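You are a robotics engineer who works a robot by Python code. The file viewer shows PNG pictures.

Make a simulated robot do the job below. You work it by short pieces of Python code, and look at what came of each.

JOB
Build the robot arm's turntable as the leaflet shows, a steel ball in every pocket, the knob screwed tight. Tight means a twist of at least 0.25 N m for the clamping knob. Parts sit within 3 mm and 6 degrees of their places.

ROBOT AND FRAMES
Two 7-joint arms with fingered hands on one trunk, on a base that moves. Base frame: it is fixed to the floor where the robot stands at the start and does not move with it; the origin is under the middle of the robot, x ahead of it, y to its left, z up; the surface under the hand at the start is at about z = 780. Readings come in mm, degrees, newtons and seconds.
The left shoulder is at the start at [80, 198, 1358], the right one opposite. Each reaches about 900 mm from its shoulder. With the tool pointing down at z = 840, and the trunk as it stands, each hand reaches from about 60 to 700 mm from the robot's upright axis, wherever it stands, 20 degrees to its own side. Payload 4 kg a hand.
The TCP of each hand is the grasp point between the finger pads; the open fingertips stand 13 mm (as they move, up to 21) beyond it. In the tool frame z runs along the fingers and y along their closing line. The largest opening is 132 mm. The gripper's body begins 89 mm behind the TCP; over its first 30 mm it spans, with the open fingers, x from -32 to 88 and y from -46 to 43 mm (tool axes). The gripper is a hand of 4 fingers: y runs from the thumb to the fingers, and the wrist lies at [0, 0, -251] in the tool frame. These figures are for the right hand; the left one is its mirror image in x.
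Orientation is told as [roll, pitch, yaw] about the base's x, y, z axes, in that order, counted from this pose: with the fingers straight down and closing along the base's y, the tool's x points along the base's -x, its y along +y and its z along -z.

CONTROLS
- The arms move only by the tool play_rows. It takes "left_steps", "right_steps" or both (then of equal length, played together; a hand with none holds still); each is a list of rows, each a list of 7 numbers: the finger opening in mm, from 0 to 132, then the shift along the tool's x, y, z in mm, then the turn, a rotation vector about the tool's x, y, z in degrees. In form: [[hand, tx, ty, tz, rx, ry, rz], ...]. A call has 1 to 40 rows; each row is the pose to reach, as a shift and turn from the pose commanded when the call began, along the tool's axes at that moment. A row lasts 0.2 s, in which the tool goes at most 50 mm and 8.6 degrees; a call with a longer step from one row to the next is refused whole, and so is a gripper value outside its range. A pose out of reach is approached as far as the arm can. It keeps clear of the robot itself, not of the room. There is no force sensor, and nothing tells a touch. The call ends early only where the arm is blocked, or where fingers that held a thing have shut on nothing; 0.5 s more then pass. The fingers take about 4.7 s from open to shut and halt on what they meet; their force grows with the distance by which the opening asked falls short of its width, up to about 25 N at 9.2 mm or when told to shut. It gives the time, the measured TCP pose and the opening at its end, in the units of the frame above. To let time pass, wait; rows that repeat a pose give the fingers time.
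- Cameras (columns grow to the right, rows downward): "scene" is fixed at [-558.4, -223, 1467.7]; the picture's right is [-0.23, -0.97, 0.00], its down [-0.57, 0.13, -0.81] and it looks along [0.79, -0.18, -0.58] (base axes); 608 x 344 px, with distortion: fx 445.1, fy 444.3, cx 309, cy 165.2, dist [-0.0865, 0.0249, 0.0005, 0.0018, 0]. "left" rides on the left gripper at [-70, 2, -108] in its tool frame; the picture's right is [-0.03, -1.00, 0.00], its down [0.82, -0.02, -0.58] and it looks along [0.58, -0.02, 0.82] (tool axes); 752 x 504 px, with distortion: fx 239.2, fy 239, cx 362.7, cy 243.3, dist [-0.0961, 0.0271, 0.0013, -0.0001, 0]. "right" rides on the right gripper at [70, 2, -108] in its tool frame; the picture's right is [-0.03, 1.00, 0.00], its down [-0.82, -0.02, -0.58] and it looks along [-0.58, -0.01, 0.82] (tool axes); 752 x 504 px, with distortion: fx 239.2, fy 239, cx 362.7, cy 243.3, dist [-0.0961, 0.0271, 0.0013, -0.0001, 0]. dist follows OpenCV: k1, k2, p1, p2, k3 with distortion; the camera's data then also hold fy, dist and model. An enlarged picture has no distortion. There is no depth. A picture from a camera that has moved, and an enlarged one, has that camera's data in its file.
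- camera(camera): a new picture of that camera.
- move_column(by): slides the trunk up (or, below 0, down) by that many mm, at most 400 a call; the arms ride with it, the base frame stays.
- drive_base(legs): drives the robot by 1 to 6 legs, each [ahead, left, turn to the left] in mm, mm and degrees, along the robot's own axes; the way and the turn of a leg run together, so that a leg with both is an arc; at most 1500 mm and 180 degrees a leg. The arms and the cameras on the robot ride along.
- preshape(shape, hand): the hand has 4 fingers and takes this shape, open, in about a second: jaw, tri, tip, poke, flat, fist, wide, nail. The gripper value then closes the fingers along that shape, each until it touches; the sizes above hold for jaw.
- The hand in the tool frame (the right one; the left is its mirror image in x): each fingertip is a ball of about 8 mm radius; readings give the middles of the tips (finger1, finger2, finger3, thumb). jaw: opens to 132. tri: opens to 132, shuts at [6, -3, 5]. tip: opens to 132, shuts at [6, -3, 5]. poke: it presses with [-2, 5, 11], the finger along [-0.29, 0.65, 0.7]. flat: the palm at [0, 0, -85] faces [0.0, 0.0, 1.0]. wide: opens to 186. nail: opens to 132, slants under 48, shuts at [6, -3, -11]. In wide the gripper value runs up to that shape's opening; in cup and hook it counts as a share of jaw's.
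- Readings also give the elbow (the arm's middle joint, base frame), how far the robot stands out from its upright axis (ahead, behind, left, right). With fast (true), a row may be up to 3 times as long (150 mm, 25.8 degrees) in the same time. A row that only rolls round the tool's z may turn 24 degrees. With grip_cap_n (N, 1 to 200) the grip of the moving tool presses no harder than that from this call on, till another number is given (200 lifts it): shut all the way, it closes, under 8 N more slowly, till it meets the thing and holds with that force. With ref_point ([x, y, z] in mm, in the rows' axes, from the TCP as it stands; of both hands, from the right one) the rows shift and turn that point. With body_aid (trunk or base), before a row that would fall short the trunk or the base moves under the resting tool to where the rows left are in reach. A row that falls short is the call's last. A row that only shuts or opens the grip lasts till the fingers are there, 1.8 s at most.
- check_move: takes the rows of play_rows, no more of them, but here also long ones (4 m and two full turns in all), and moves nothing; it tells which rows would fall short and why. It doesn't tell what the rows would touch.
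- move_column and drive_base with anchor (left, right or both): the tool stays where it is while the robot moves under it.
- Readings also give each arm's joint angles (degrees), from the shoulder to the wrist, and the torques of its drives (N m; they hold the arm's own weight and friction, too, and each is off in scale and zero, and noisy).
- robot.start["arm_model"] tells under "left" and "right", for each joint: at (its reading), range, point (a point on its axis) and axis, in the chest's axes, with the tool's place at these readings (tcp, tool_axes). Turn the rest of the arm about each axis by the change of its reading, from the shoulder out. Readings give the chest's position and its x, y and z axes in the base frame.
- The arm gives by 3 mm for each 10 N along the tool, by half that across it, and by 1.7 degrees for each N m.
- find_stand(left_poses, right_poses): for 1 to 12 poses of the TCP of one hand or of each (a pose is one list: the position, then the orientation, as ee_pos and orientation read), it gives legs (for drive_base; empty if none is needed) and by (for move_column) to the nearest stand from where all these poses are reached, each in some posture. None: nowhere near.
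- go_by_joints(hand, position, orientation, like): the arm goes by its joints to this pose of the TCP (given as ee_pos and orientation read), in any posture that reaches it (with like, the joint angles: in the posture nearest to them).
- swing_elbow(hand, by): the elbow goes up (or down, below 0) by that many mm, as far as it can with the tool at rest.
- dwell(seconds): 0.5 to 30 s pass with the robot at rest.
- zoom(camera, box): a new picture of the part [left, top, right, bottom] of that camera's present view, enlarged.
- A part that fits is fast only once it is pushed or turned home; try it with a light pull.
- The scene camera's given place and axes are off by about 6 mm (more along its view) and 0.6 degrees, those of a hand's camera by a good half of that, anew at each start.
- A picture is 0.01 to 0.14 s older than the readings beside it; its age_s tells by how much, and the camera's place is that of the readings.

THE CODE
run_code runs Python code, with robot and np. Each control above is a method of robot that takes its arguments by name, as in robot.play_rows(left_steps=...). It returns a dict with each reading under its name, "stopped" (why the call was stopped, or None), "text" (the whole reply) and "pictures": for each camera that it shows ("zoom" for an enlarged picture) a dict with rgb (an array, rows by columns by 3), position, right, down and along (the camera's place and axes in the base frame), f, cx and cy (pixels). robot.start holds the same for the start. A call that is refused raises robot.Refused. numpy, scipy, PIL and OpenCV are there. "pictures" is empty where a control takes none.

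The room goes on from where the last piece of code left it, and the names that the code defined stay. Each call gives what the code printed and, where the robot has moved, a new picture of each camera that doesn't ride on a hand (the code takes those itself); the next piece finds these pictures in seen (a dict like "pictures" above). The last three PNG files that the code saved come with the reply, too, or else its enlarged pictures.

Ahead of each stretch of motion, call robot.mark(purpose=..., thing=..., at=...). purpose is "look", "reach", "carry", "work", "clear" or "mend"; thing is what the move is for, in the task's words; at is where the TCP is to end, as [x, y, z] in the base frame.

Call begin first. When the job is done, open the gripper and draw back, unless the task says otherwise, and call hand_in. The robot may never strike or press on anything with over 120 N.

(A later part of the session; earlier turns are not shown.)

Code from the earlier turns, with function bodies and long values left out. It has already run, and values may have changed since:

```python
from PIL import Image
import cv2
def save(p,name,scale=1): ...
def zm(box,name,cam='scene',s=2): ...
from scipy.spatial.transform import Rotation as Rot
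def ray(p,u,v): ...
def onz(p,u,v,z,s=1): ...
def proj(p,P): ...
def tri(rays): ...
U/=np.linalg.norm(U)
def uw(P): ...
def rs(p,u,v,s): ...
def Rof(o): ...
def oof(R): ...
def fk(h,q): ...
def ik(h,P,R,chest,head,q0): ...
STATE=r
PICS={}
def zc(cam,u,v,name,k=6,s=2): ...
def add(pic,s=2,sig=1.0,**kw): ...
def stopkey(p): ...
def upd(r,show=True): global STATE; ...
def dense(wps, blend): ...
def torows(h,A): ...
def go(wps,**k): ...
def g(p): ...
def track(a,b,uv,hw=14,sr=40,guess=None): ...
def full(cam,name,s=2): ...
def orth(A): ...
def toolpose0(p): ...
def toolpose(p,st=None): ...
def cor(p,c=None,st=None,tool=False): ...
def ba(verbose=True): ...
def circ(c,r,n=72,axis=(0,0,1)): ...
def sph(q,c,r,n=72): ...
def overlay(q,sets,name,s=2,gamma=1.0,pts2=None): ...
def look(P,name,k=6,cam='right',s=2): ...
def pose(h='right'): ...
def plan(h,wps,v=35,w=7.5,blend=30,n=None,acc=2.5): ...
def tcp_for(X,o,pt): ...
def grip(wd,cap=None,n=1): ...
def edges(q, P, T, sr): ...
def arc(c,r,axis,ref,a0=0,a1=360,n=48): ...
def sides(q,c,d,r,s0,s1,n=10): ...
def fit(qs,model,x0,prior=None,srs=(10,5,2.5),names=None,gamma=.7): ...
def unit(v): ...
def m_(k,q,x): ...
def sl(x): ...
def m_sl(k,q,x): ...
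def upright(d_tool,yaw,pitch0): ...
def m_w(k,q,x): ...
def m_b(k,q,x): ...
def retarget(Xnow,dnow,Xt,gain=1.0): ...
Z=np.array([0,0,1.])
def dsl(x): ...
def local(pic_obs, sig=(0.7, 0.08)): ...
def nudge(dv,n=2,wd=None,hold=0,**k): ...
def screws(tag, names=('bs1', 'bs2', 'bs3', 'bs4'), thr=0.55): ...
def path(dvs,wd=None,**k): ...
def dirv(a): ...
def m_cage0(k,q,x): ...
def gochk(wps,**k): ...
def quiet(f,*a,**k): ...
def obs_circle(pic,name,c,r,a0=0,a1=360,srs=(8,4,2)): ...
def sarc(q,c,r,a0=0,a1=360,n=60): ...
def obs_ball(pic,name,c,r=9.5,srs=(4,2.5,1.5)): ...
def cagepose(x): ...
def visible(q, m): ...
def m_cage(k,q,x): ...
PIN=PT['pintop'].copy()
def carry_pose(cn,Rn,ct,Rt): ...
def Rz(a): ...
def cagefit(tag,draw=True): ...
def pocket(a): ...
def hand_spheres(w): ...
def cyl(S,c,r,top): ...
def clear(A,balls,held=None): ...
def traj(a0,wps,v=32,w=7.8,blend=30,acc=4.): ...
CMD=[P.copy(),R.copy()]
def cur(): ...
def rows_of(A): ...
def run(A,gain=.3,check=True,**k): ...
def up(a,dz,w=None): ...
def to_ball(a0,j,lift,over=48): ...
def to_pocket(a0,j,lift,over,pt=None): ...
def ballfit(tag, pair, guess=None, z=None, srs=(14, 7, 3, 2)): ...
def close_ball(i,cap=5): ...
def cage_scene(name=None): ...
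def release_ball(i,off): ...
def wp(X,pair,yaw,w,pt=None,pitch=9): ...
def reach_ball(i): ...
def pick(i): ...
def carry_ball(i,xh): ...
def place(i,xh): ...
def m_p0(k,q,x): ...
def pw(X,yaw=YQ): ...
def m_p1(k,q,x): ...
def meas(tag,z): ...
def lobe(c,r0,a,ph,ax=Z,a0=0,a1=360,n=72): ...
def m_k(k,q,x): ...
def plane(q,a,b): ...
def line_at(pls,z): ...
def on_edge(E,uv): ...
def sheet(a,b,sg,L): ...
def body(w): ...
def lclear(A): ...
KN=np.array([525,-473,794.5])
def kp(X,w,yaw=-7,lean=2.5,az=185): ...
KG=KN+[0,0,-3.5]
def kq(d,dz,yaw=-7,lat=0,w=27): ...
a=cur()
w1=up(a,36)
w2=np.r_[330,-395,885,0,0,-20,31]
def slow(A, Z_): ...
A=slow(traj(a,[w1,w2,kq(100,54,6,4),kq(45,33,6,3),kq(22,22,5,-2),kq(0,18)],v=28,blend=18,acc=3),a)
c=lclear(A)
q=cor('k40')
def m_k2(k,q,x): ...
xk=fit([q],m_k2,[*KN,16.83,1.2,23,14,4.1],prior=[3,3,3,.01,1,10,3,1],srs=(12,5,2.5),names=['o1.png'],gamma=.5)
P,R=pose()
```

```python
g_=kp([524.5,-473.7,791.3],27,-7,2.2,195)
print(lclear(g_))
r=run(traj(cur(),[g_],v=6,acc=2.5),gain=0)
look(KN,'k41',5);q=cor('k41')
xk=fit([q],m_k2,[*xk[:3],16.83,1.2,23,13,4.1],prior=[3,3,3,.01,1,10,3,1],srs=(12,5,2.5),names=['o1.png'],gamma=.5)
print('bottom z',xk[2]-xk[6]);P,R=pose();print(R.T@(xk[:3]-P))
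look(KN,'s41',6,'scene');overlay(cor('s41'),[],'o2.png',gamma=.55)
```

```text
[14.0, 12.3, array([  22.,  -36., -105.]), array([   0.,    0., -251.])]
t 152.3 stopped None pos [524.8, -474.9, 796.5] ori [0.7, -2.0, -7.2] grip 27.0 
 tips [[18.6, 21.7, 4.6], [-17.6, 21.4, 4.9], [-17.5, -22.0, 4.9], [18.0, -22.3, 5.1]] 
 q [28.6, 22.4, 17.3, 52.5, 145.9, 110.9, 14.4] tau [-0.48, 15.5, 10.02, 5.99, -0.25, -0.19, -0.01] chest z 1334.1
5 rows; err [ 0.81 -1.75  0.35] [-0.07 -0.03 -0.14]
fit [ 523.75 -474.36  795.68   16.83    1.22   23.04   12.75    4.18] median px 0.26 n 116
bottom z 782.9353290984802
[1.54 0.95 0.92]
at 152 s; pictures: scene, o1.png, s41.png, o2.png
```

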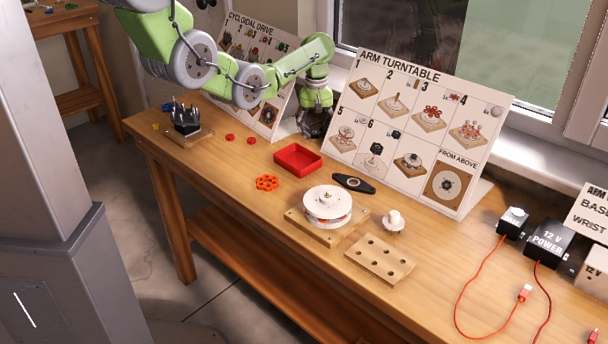

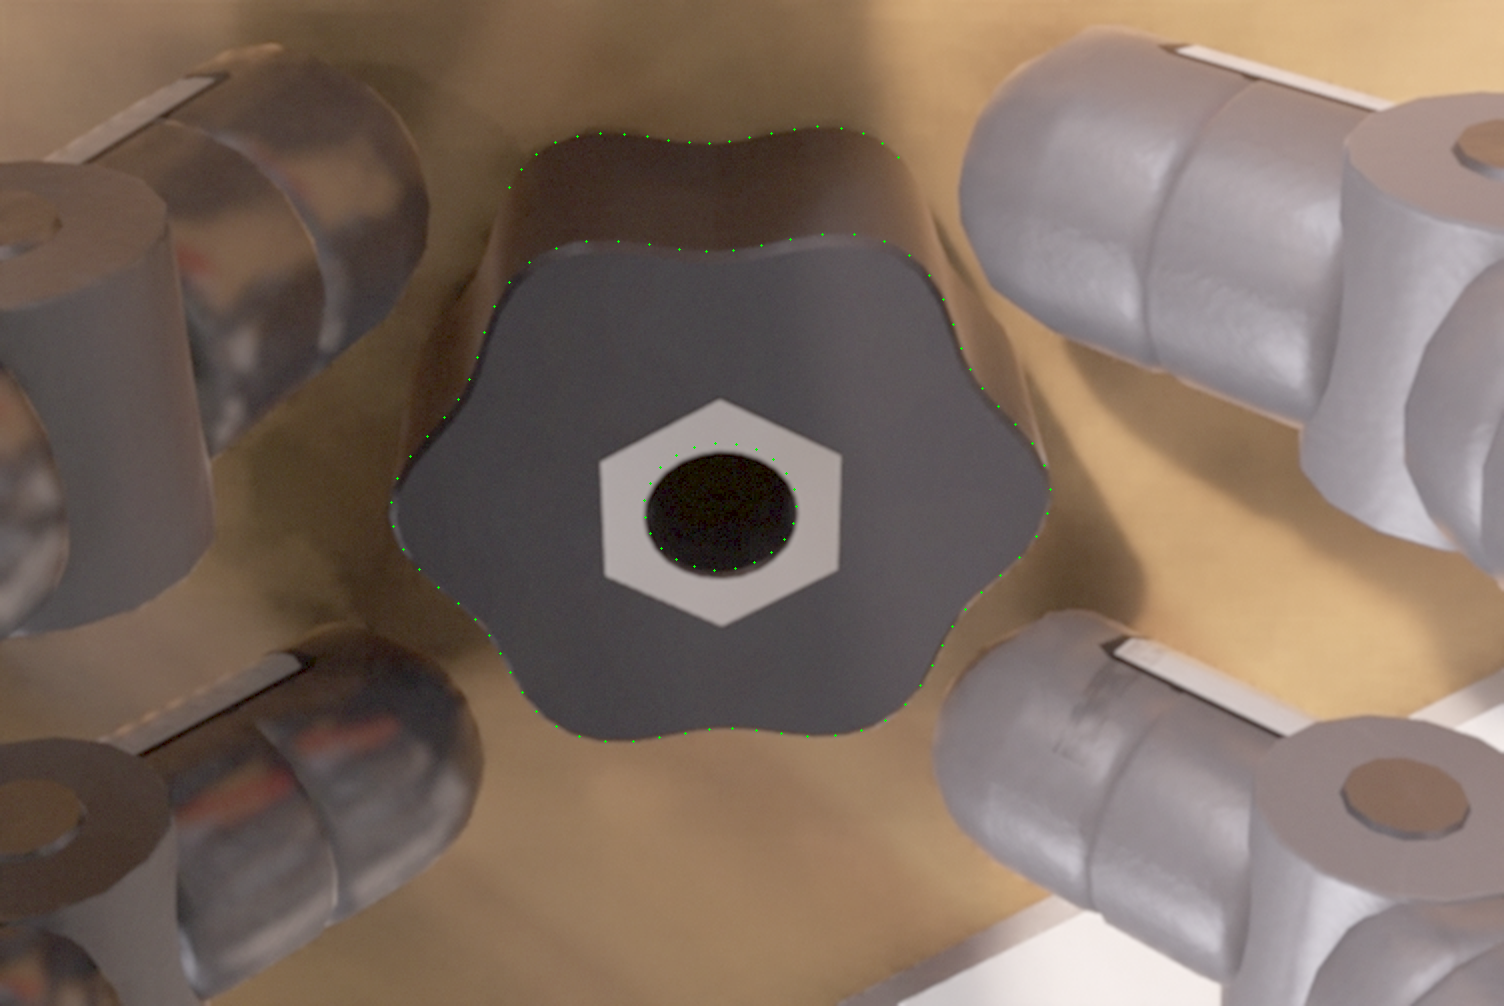

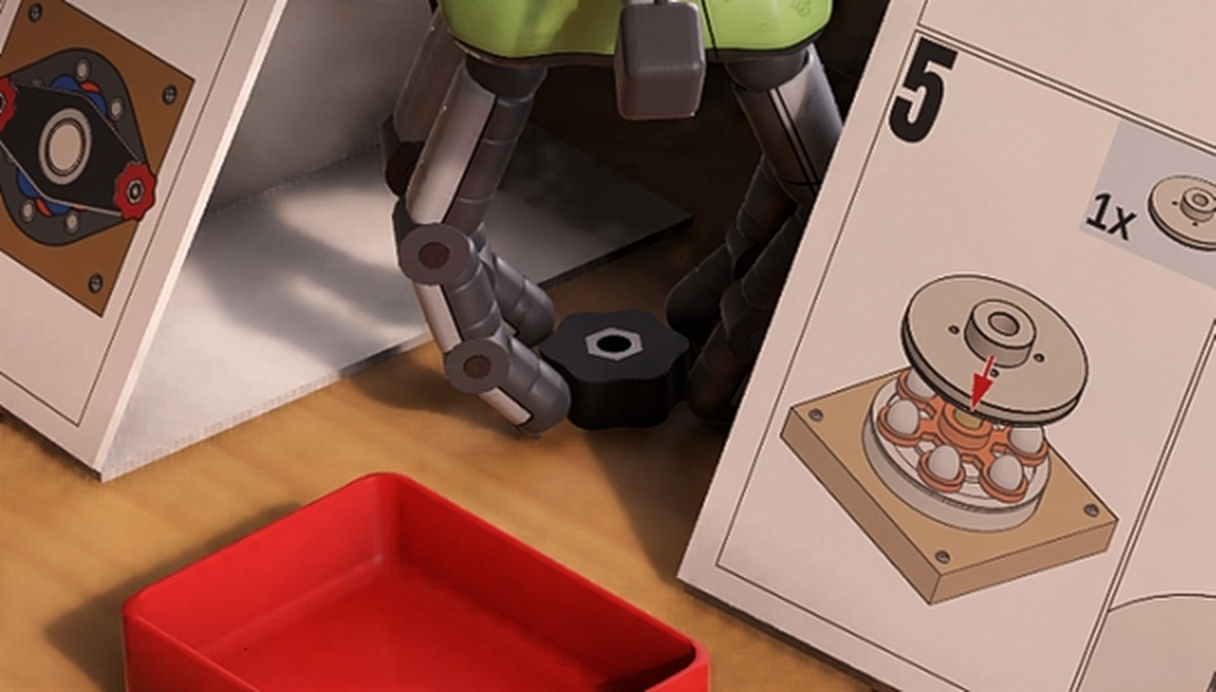

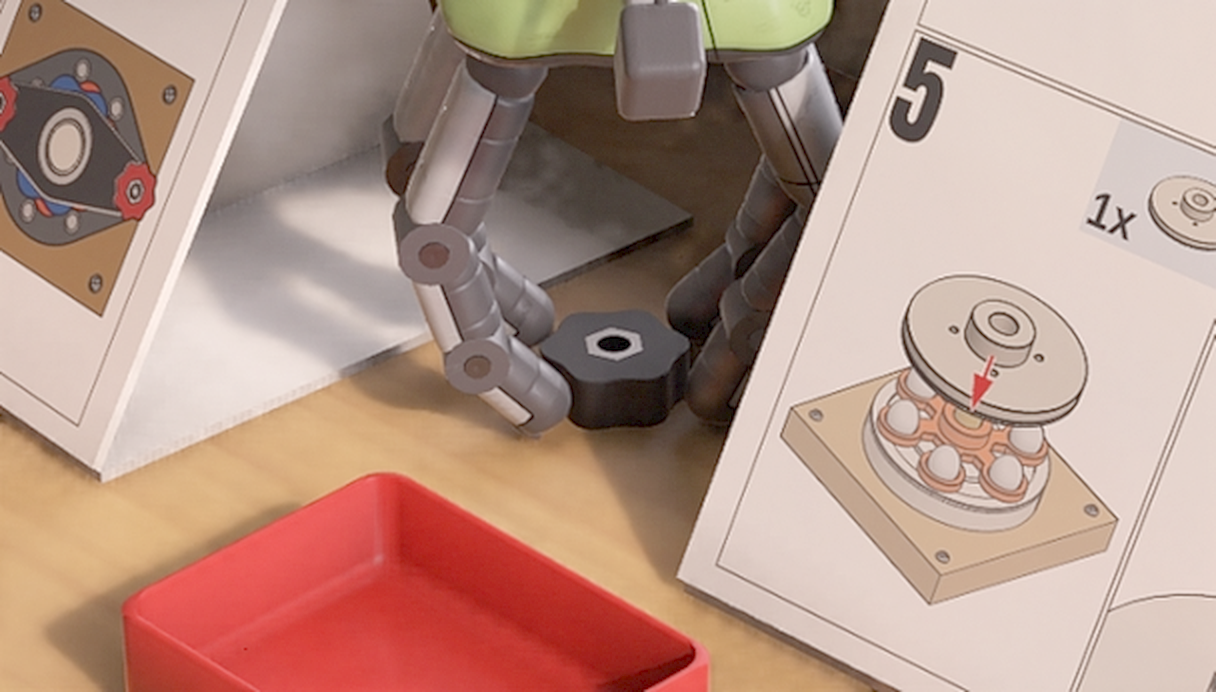

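```python
a=cur();b=a.copy();b[:3]+=CMD[1]@[1.0,.8,1.0]
r=run([b],gain=0)
r=grip(0,8)
def m_k3(k,q,x):
    c=x[:3];ax=unit(np.array([x[4],x[5],57.3]));az=np.degrees(np.arctan2(*(q['position']-c)[1::-1]))
    return [lobe(c,16.83,1.22,x[3],ax),lobe(c-12.8*ax,16.83,1.22,x[3],ax,az-30,az+30,20),arc(c+.7*ax,4.2,ax,U,0,360,24)]
look(KN,'k42',5);q=cor('k42')
xk=fit([q],m_k3,[*xk[:3],23,0,0],prior=[3,3,3,10,5,5],srs=(16,8,4,2.5),names=['o1.png'],gamma=.5)
P,R=pose();print(R.T@(xk[:3]-P))
look(KN,'s42',6,'scene');overlay(cor('s42'),[],'o2.png',gamma=.55)
```

```text
t 152.8 stopped None pos [522.9, -474.2, 795.8] ori [0.7, -2.1, -7.0] grip 27.0 
 tips [[18.6, 21.7, 4.6], [-17.6, 21.4, 4.9], [-17.5, -22.0, 4.9], [18.0, -22.3, 5.1]] 
 q [28.6, 21.9, 17.5, 53.0, 145.8, 111.1, 14.2] tau [0.07, 15.4, 10.18, 6.15, -0.18, -0.25, -0.08] chest z 1334.1
1 rows; err [ 0.6  -1.5   0.15] [-0.12 -0.09 -0.  ]
t 154.3 stopped None pos [522.8, -474.0, 795.5] ori [0.7, -2.1, -7.0] grip 14.6 
 tips [[18.1, 14.5, 5.3], [-17.6, 15.3, 5.3], [-18.6, -14.8, 5.0], [18.9, -14.0, 4.8]] 
 q [28.6, 21.9, 17.5, 53.0, 145.8, 111.1, 14.2] tau [-0.25, 15.07, 10.52, 6.2, -0.23, -0.18, -0.01] chest z 1334.1
fit [ 524.1  -474.21  795.88   23.02    0.07   -0.63] median px 0.36 n 108
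[-0.17 -0.09 -0.78]
at 154 s; pictures: scene, o1.png, s42.png, o2.png
```

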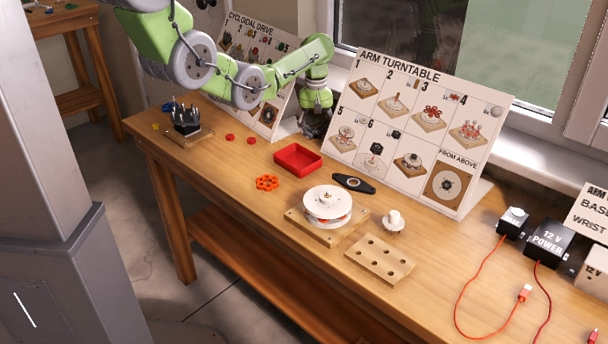

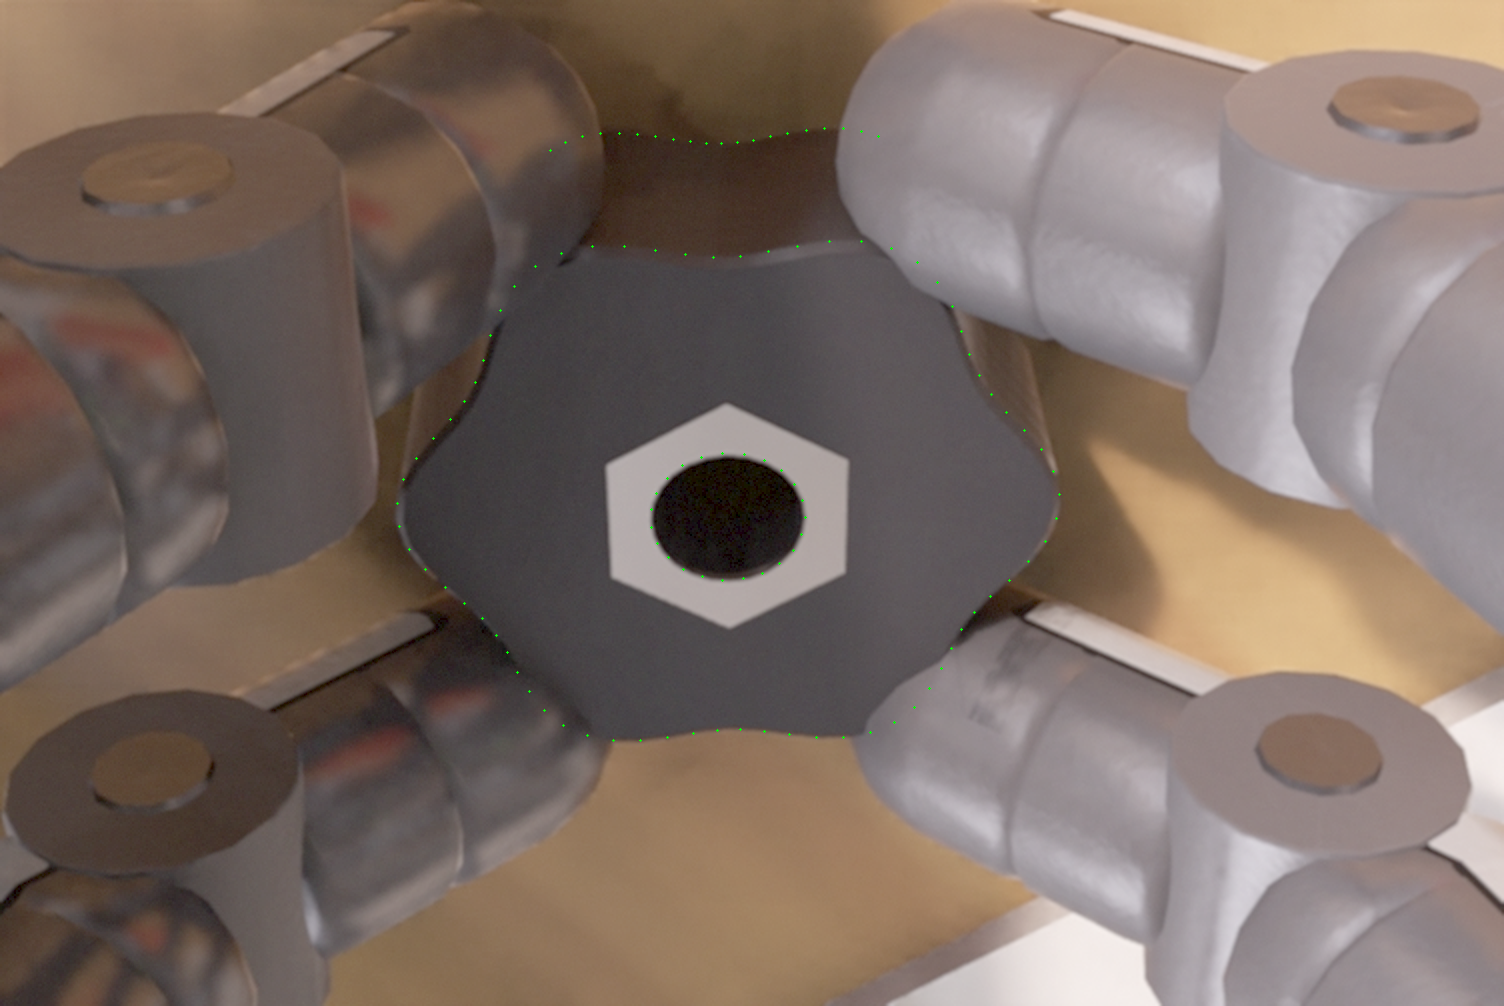

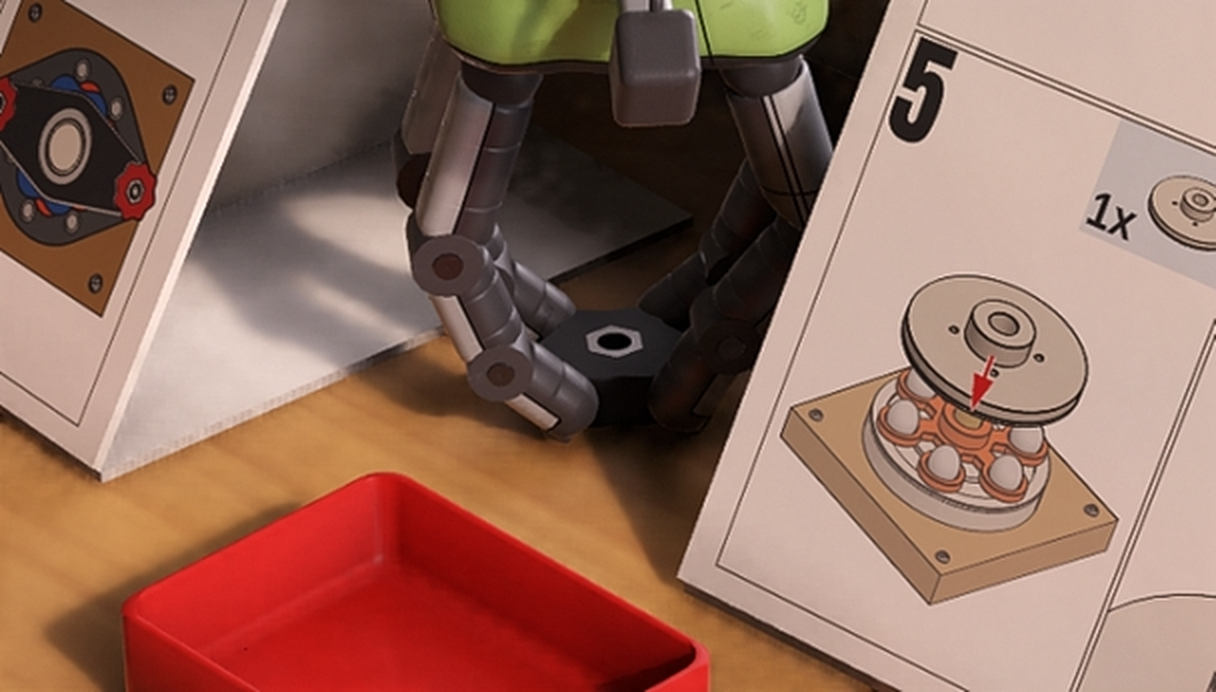

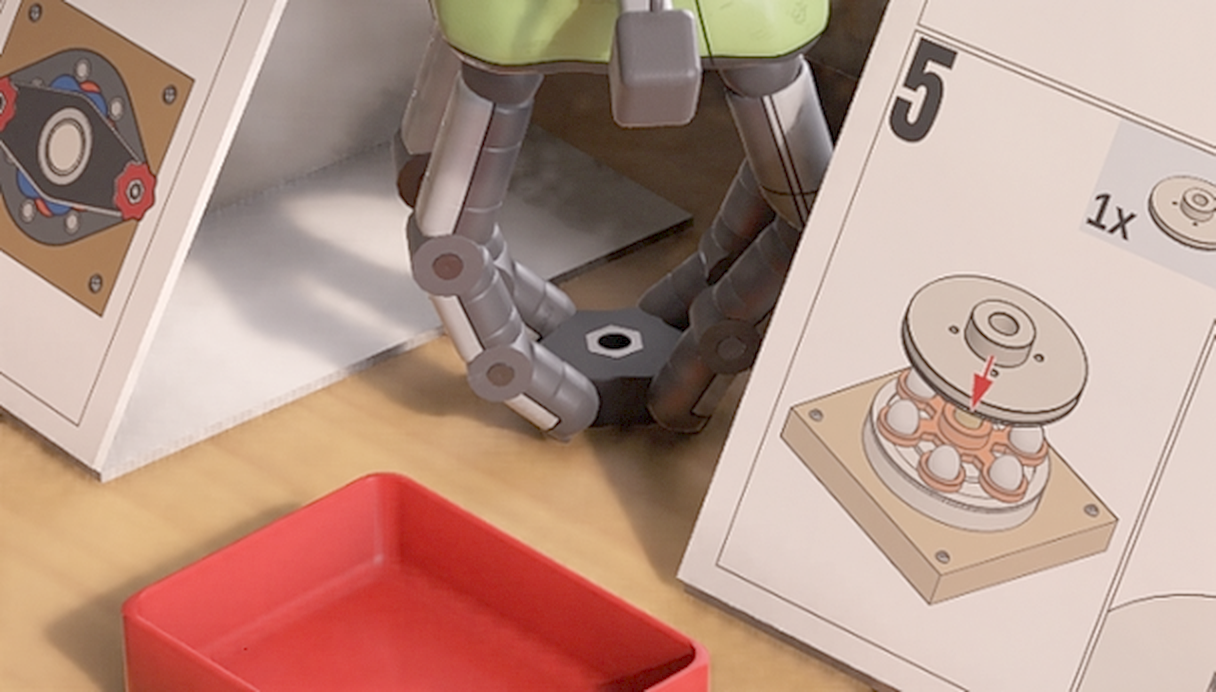

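```python
P,R=pose();KC=R.T@(xk[:3]-P);KA=R.T@unit(np.array([0.03,-.3,57.3]));print(KC,KA)
def kw(X,yaw,w=0):
    R0=Rof([0,0,yaw]);a=R0@KA;ax=np.cross(a,Z);Rk=Rot.from_rotvec(ax).as_matrix()@R0;o=np.array(oof(Rk));o[2]+=360*round((yaw-o[2])/360)
    return np.r_[np.array(X,float)-Rk@KC,o,w]
a=cur()
wps=[kq(0,14,w=0),kq(22,23,5,-2,0),kq(45,35,7,3,0),kq(100,58,14,4,0),kw([330,-395,886],56),kw([*PIN[:2],892],98),kw([*PIN[:2],876],100)]
A=slow(traj(a,wps,v=28,blend=18,acc=4),a);print(A.round(0));c=lclear(A);print(c);assert min(c[:2])>9.5
robot.mark(purpose='carry',thing='knob',at=[float(PIN[0]),float(PIN[1]),868.])
r=run(A)
full('right','r43');look(PIN,'s43',6,'scene')
```

```text
[-0.17 -0.09 -0.78] [-0.04  0.01 -1.  ]
[[ 524. -473.  797.    1.   -2.   -7.    0.]
 [ 524. -473.  799.    1.   -2.   -7.    0.]
 [ 523. -472.  802.    1.   -2.   -6.    0.]
 [ 521. -470.  807.    1.   -2.   -5.    0.]
 [ 519. -469.  812.    1.   -2.   -3.    0.]
 [ 515. -465.  815.    1.   -2.   -1.    0.]
 [ 511. -460.  818.    1.   -2.    2.    0.]
 [ 506. -455.  821.    0.   -2.    5.    0.]
 [ 500. -446.  826.    0.   -2.    6.    0.]
 [ 493. -438.  832.    0.   -2.    7.    0.]
 [ 484. -428.  837.    0.   -2.    9.    0.]
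 [ 474. -418.  843.    0.   -2.   11.    0.]
 [ 462. -407.  850.    0.   -2.   13.    0.]
 [ 444. -401.  857.    0.   -2.   18.    0.]
 [ 424. -398.  862.    0.   -2.   25.    0.]
 [ 403. -398.  867.    0.   -2.   32.    0.]
 [ 382. -397.  872.    0.   -2.   39.    0.]
 [ 360. -396.  878.    0.   -2.   46.    0.]
 [ 338. -396.  883.    0.   -2.   53.    0.]
 [ 314. -398.  886.    0.   -2.   60.    0.]
 [ 289. -402.  887.    0.   -2.   67.    0.]
 [ 264. -406.  888.    0.   -2.   74.    0.]
 [ 239. -410.  889.    0.   -2.   80.    0.]
 [ 214. -414.  890.    0.   -2.   87.    0.]
 [ 190. -418.  890.    0.   -2.   93.    0.]
 [ 175. -420.  885.    0.   -2.   98.    0.]
 [ 172. -421.  877.    0.   -2.  100.    0.]
 [ 172. -421.  875.    0.   -2.  100.    0.]]
[14.0, 10.1, array([  22.,  -36., -105.]), array([ -22.,   36., -105.])]
t 161.0 stopped None pos [171.1, -423.2, 875.5] ori [0.6, -2.2, 99.9] grip 13.7 
 tips [[18.1, 14.5, 5.3], [-17.6, 15.3, 5.3], [-18.6, -14.8, 5.0], [17.8, -14.7, 5.2]] 
 q [70.6, -40.2, 76.0, 67.6, 129.6, 133.9, -148.5] tau [-0.03, 5.93, 10.12, 6.04, -0.22, -0.12, -0.07] chest z 1333.8
28 rows; err [ 0.04 -2.1   0.75] [ 0.08  0.18 -0.08]
at 161 s; pictures: scene, r43.png, s43.png
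```

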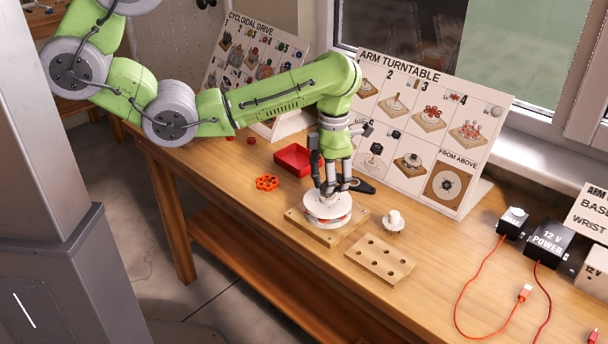

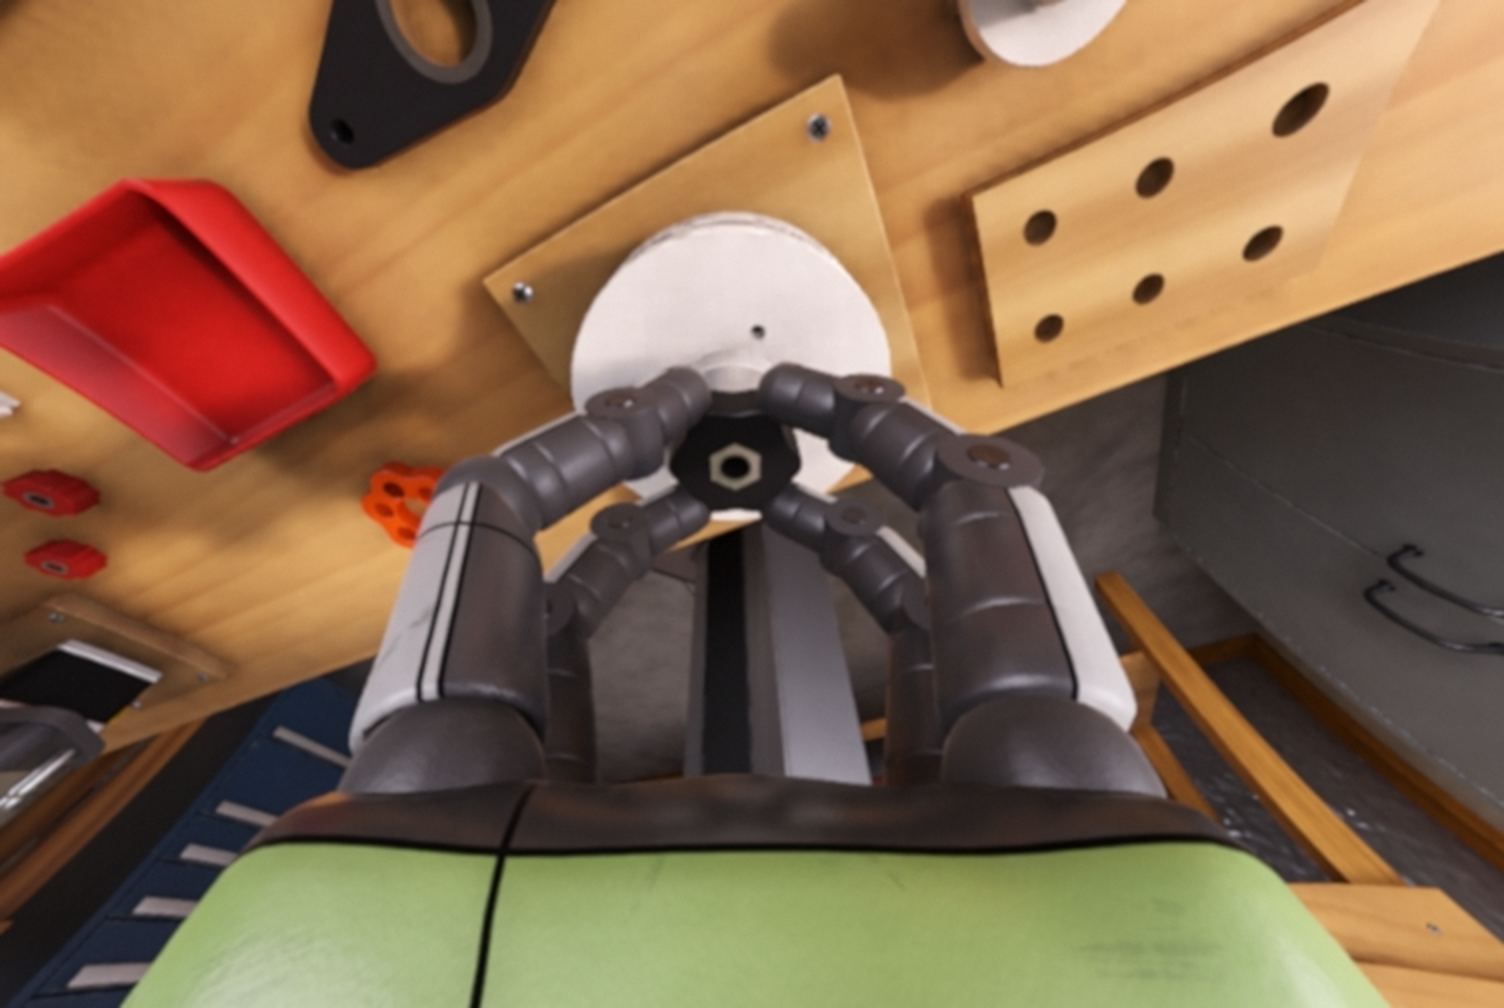

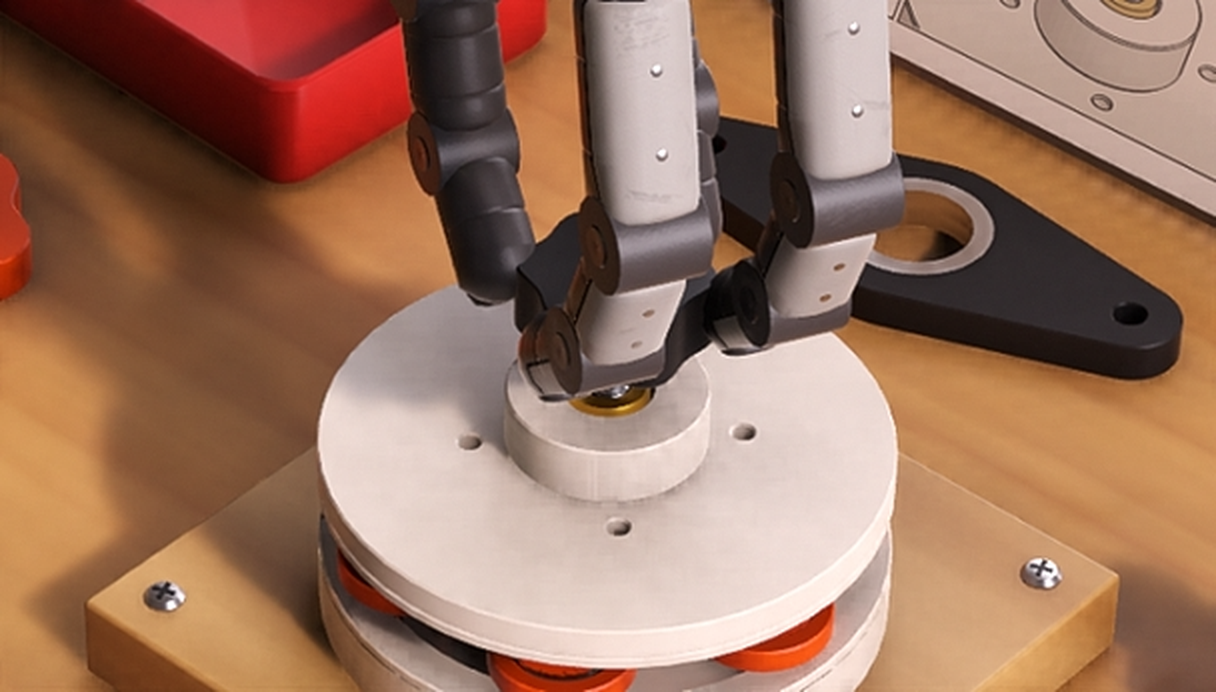

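```python
def m_rim(k,q,x):
    c=np.r_[x[:2],x[2]];v=q['position']-c
    return [arc(c,53.98,Z,v,-75,75,50)]
def kmeas(tag,ph=None,pics=True,prior_t=5):
    screws(tag);P,R=pose()
    look(P,tag+'k',5);q=cor(tag+'k');P,R=toolpose(PICS[tag+'k']);c=P+R@KC;ax=R@KA
    if ph is None: ph=oof(R)[2]+30
    x=fit([q],m_k3,[*c,ph,ax[0]*57.3,ax[1]*57.3],prior=[3,3,3,10,prior_t,prior_t],srs=(16,8,4,2.5),names=['o1.png' if pics else None],gamma=.6)
    ax=unit(np.array([x[4],x[5],57.3]))
    print('top off',x[:2]-PIN[:2],'z',x[2].round(2),'bottom off',(x[:3]-14*ax)[:2]-PIN[:2],'in tool',R.T@(x[:3]-P),np.degrees(R.T@ax)[:2],'rel angle',((x[3]-oof(R)[2])%60-30).round(2),'TCP',P)
    return x
xk=kmeas('m43')
look(np.r_[PIN[:2],830],'p43',2.2)
xr=fit([cor('p43')],m_rim,[*PIN[:2],834.6],prior=[3,3,.3],names=['o2.png'],srs=(4,2.5));print(xr[:2]-PIN[:2])
print('cmd',CMD[0]+CMD[1]@KC-PIN)
ax=unit(np.array([xk[4],xk[5],57.3]))
overlay(cor('s43'),[lobe(xk[:3],16.83,1.22,xk[3],ax)[0],lobe(xk[:3]-12.8*ax,16.83,1.22,xk[3],ax)[0]],'o3.png',gamma=.6)
```

```text
bs1 0.98 70 [-0.31  0.27]
bs2 0.94 70 [-0.72 -0.02]
stop [ 0.59 -0.03 -0.74  0.01 -0.   -0.  ] res [ 0.05 -0.07 -0.08  0.03]
fit [ 172.52 -422.46  875.73  129.57   -0.36    0.84] median px 0.3 n 106
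top off [ 0.4  -1.78] z 875.73 bottom off [ 0.49 -1.99] in tool [-0.53  0.08 -0.49] [-3.19  0.81] rel angle -0.34 TCP [ 172.68 -422.96  875.22]
fit [ 172.53 -420.57  834.51] median px 0.31 n 50
[0.41 0.11]
cmd [ 0.01 -0.63 19.28]
at 161 s; pictures: p43.png, o2.png, o3.png
```

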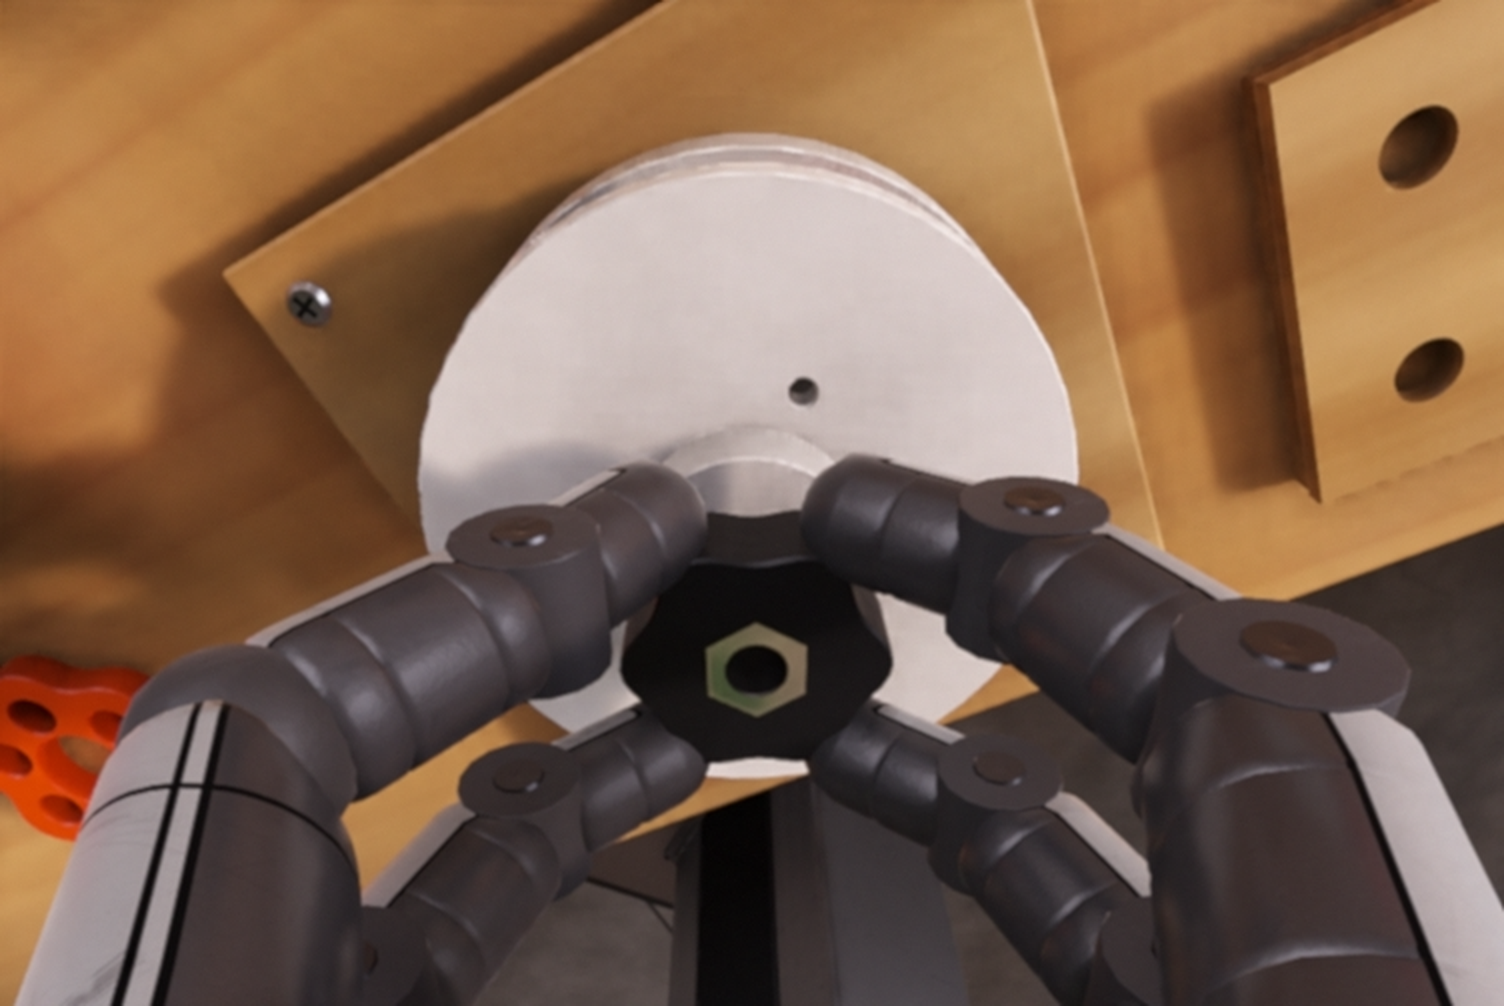

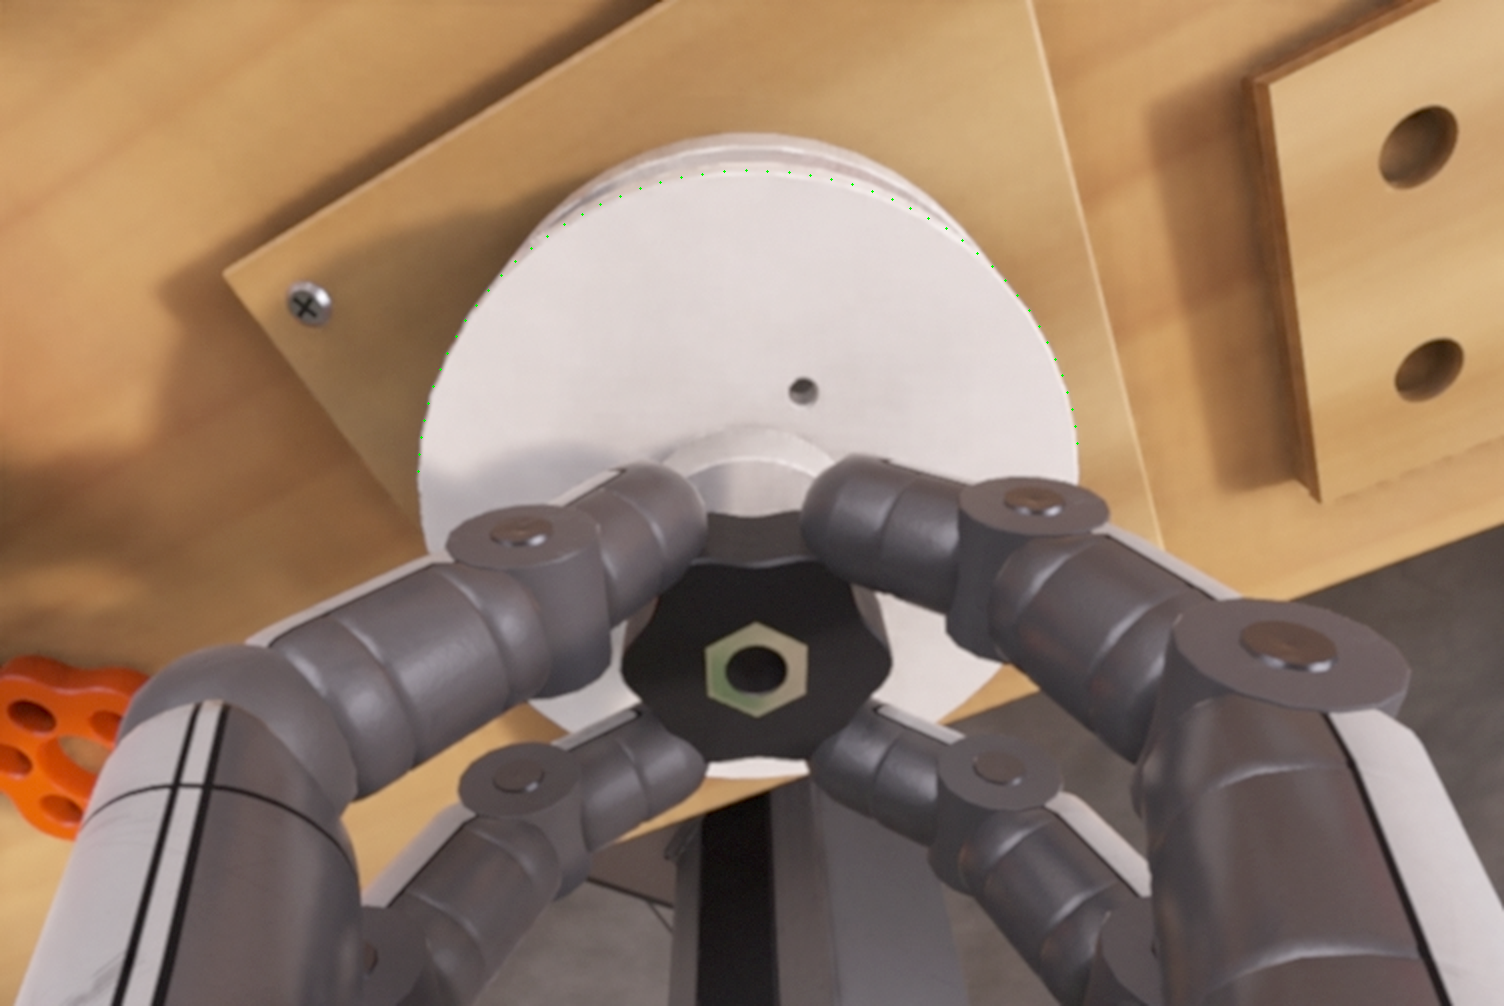

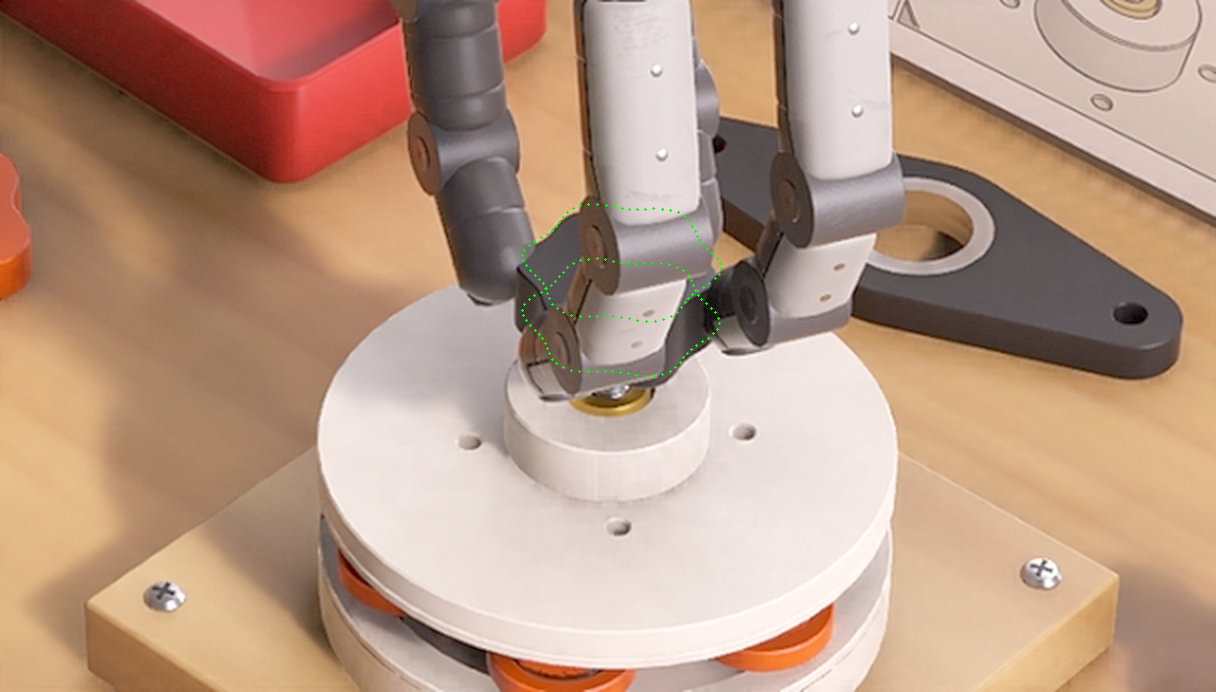

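```python
def m_k4(k,q,x):
    c=np.r_[x[:2],780.3+x[2]];az=np.degrees(np.arctan2(*(q['position']-c)[1::-1]))
    return [lobe(c,x[3],x[4],x[5],Z,az+90,az+270,50),lobe(np.r_[c[:2],780.3],x[3],x[4],x[5],Z,az-80,az+80,50)]
xs=fit([cor('s2')],m_k4,[525,-474,13.5,17,1.2,23],prior=[3,3,3,2,1,10],srs=(4,2,1.5))
def crop(q,sets,c,name,half=40,k=12,gamma=.55):
    u,v=proj(q,c)[0];u0,v0=int(u-half),int(v-half);im=Image.fromarray(q['rgb']).crop((u0,v0,u0+2*half,v0+2*half)).resize((2*half*k,2*half*k),Image.BICUBIC)
    im=(255*(np.array(im)/255.)**gamma).astype(np.uint8)
    for P in sets:
        for a,b in (proj(q,P)-[u0,v0]+.5)*k-.5: cv2.circle(im,(int(round(a)),int(round(b))),2,(0,255,0),-1)
    Image.fromarray(im).save(name)
crop(cor('s2'),[a for a,b in m_k4(0,cor('s2'),xs)],np.r_[xs[:2],787],'o1.png',48,10)
crop(cor('s43'),[lobe(xk[:3],16.83,1.22,xk[3],ax)[0],lobe(xk[:3]-12.8*ax,16.83,1.22,xk[3],ax)[0],arc(np.r_[PIN[:2],847.5],7.9,Z,U)[0]],xk[:3]-[0,0,10],'o2.png',80,6)
crop(cor('s40'),[arc(PIN,2.8,Z,U)[0],arc(np.r_[PIN[:2],847.5],7.9,Z,U)[0],arc(np.r_[PIN[:2],846.8],18.8,Z,U)[0]],PIN-[0,0,10],'o3.png',60,8,1)
```

```text
fit [ 525.31 -474.13   13.69   16.94    1.2    22.81] median px 0.02 n 100
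at 161 s; pictures: o1.png, o2.png, o3.png
```

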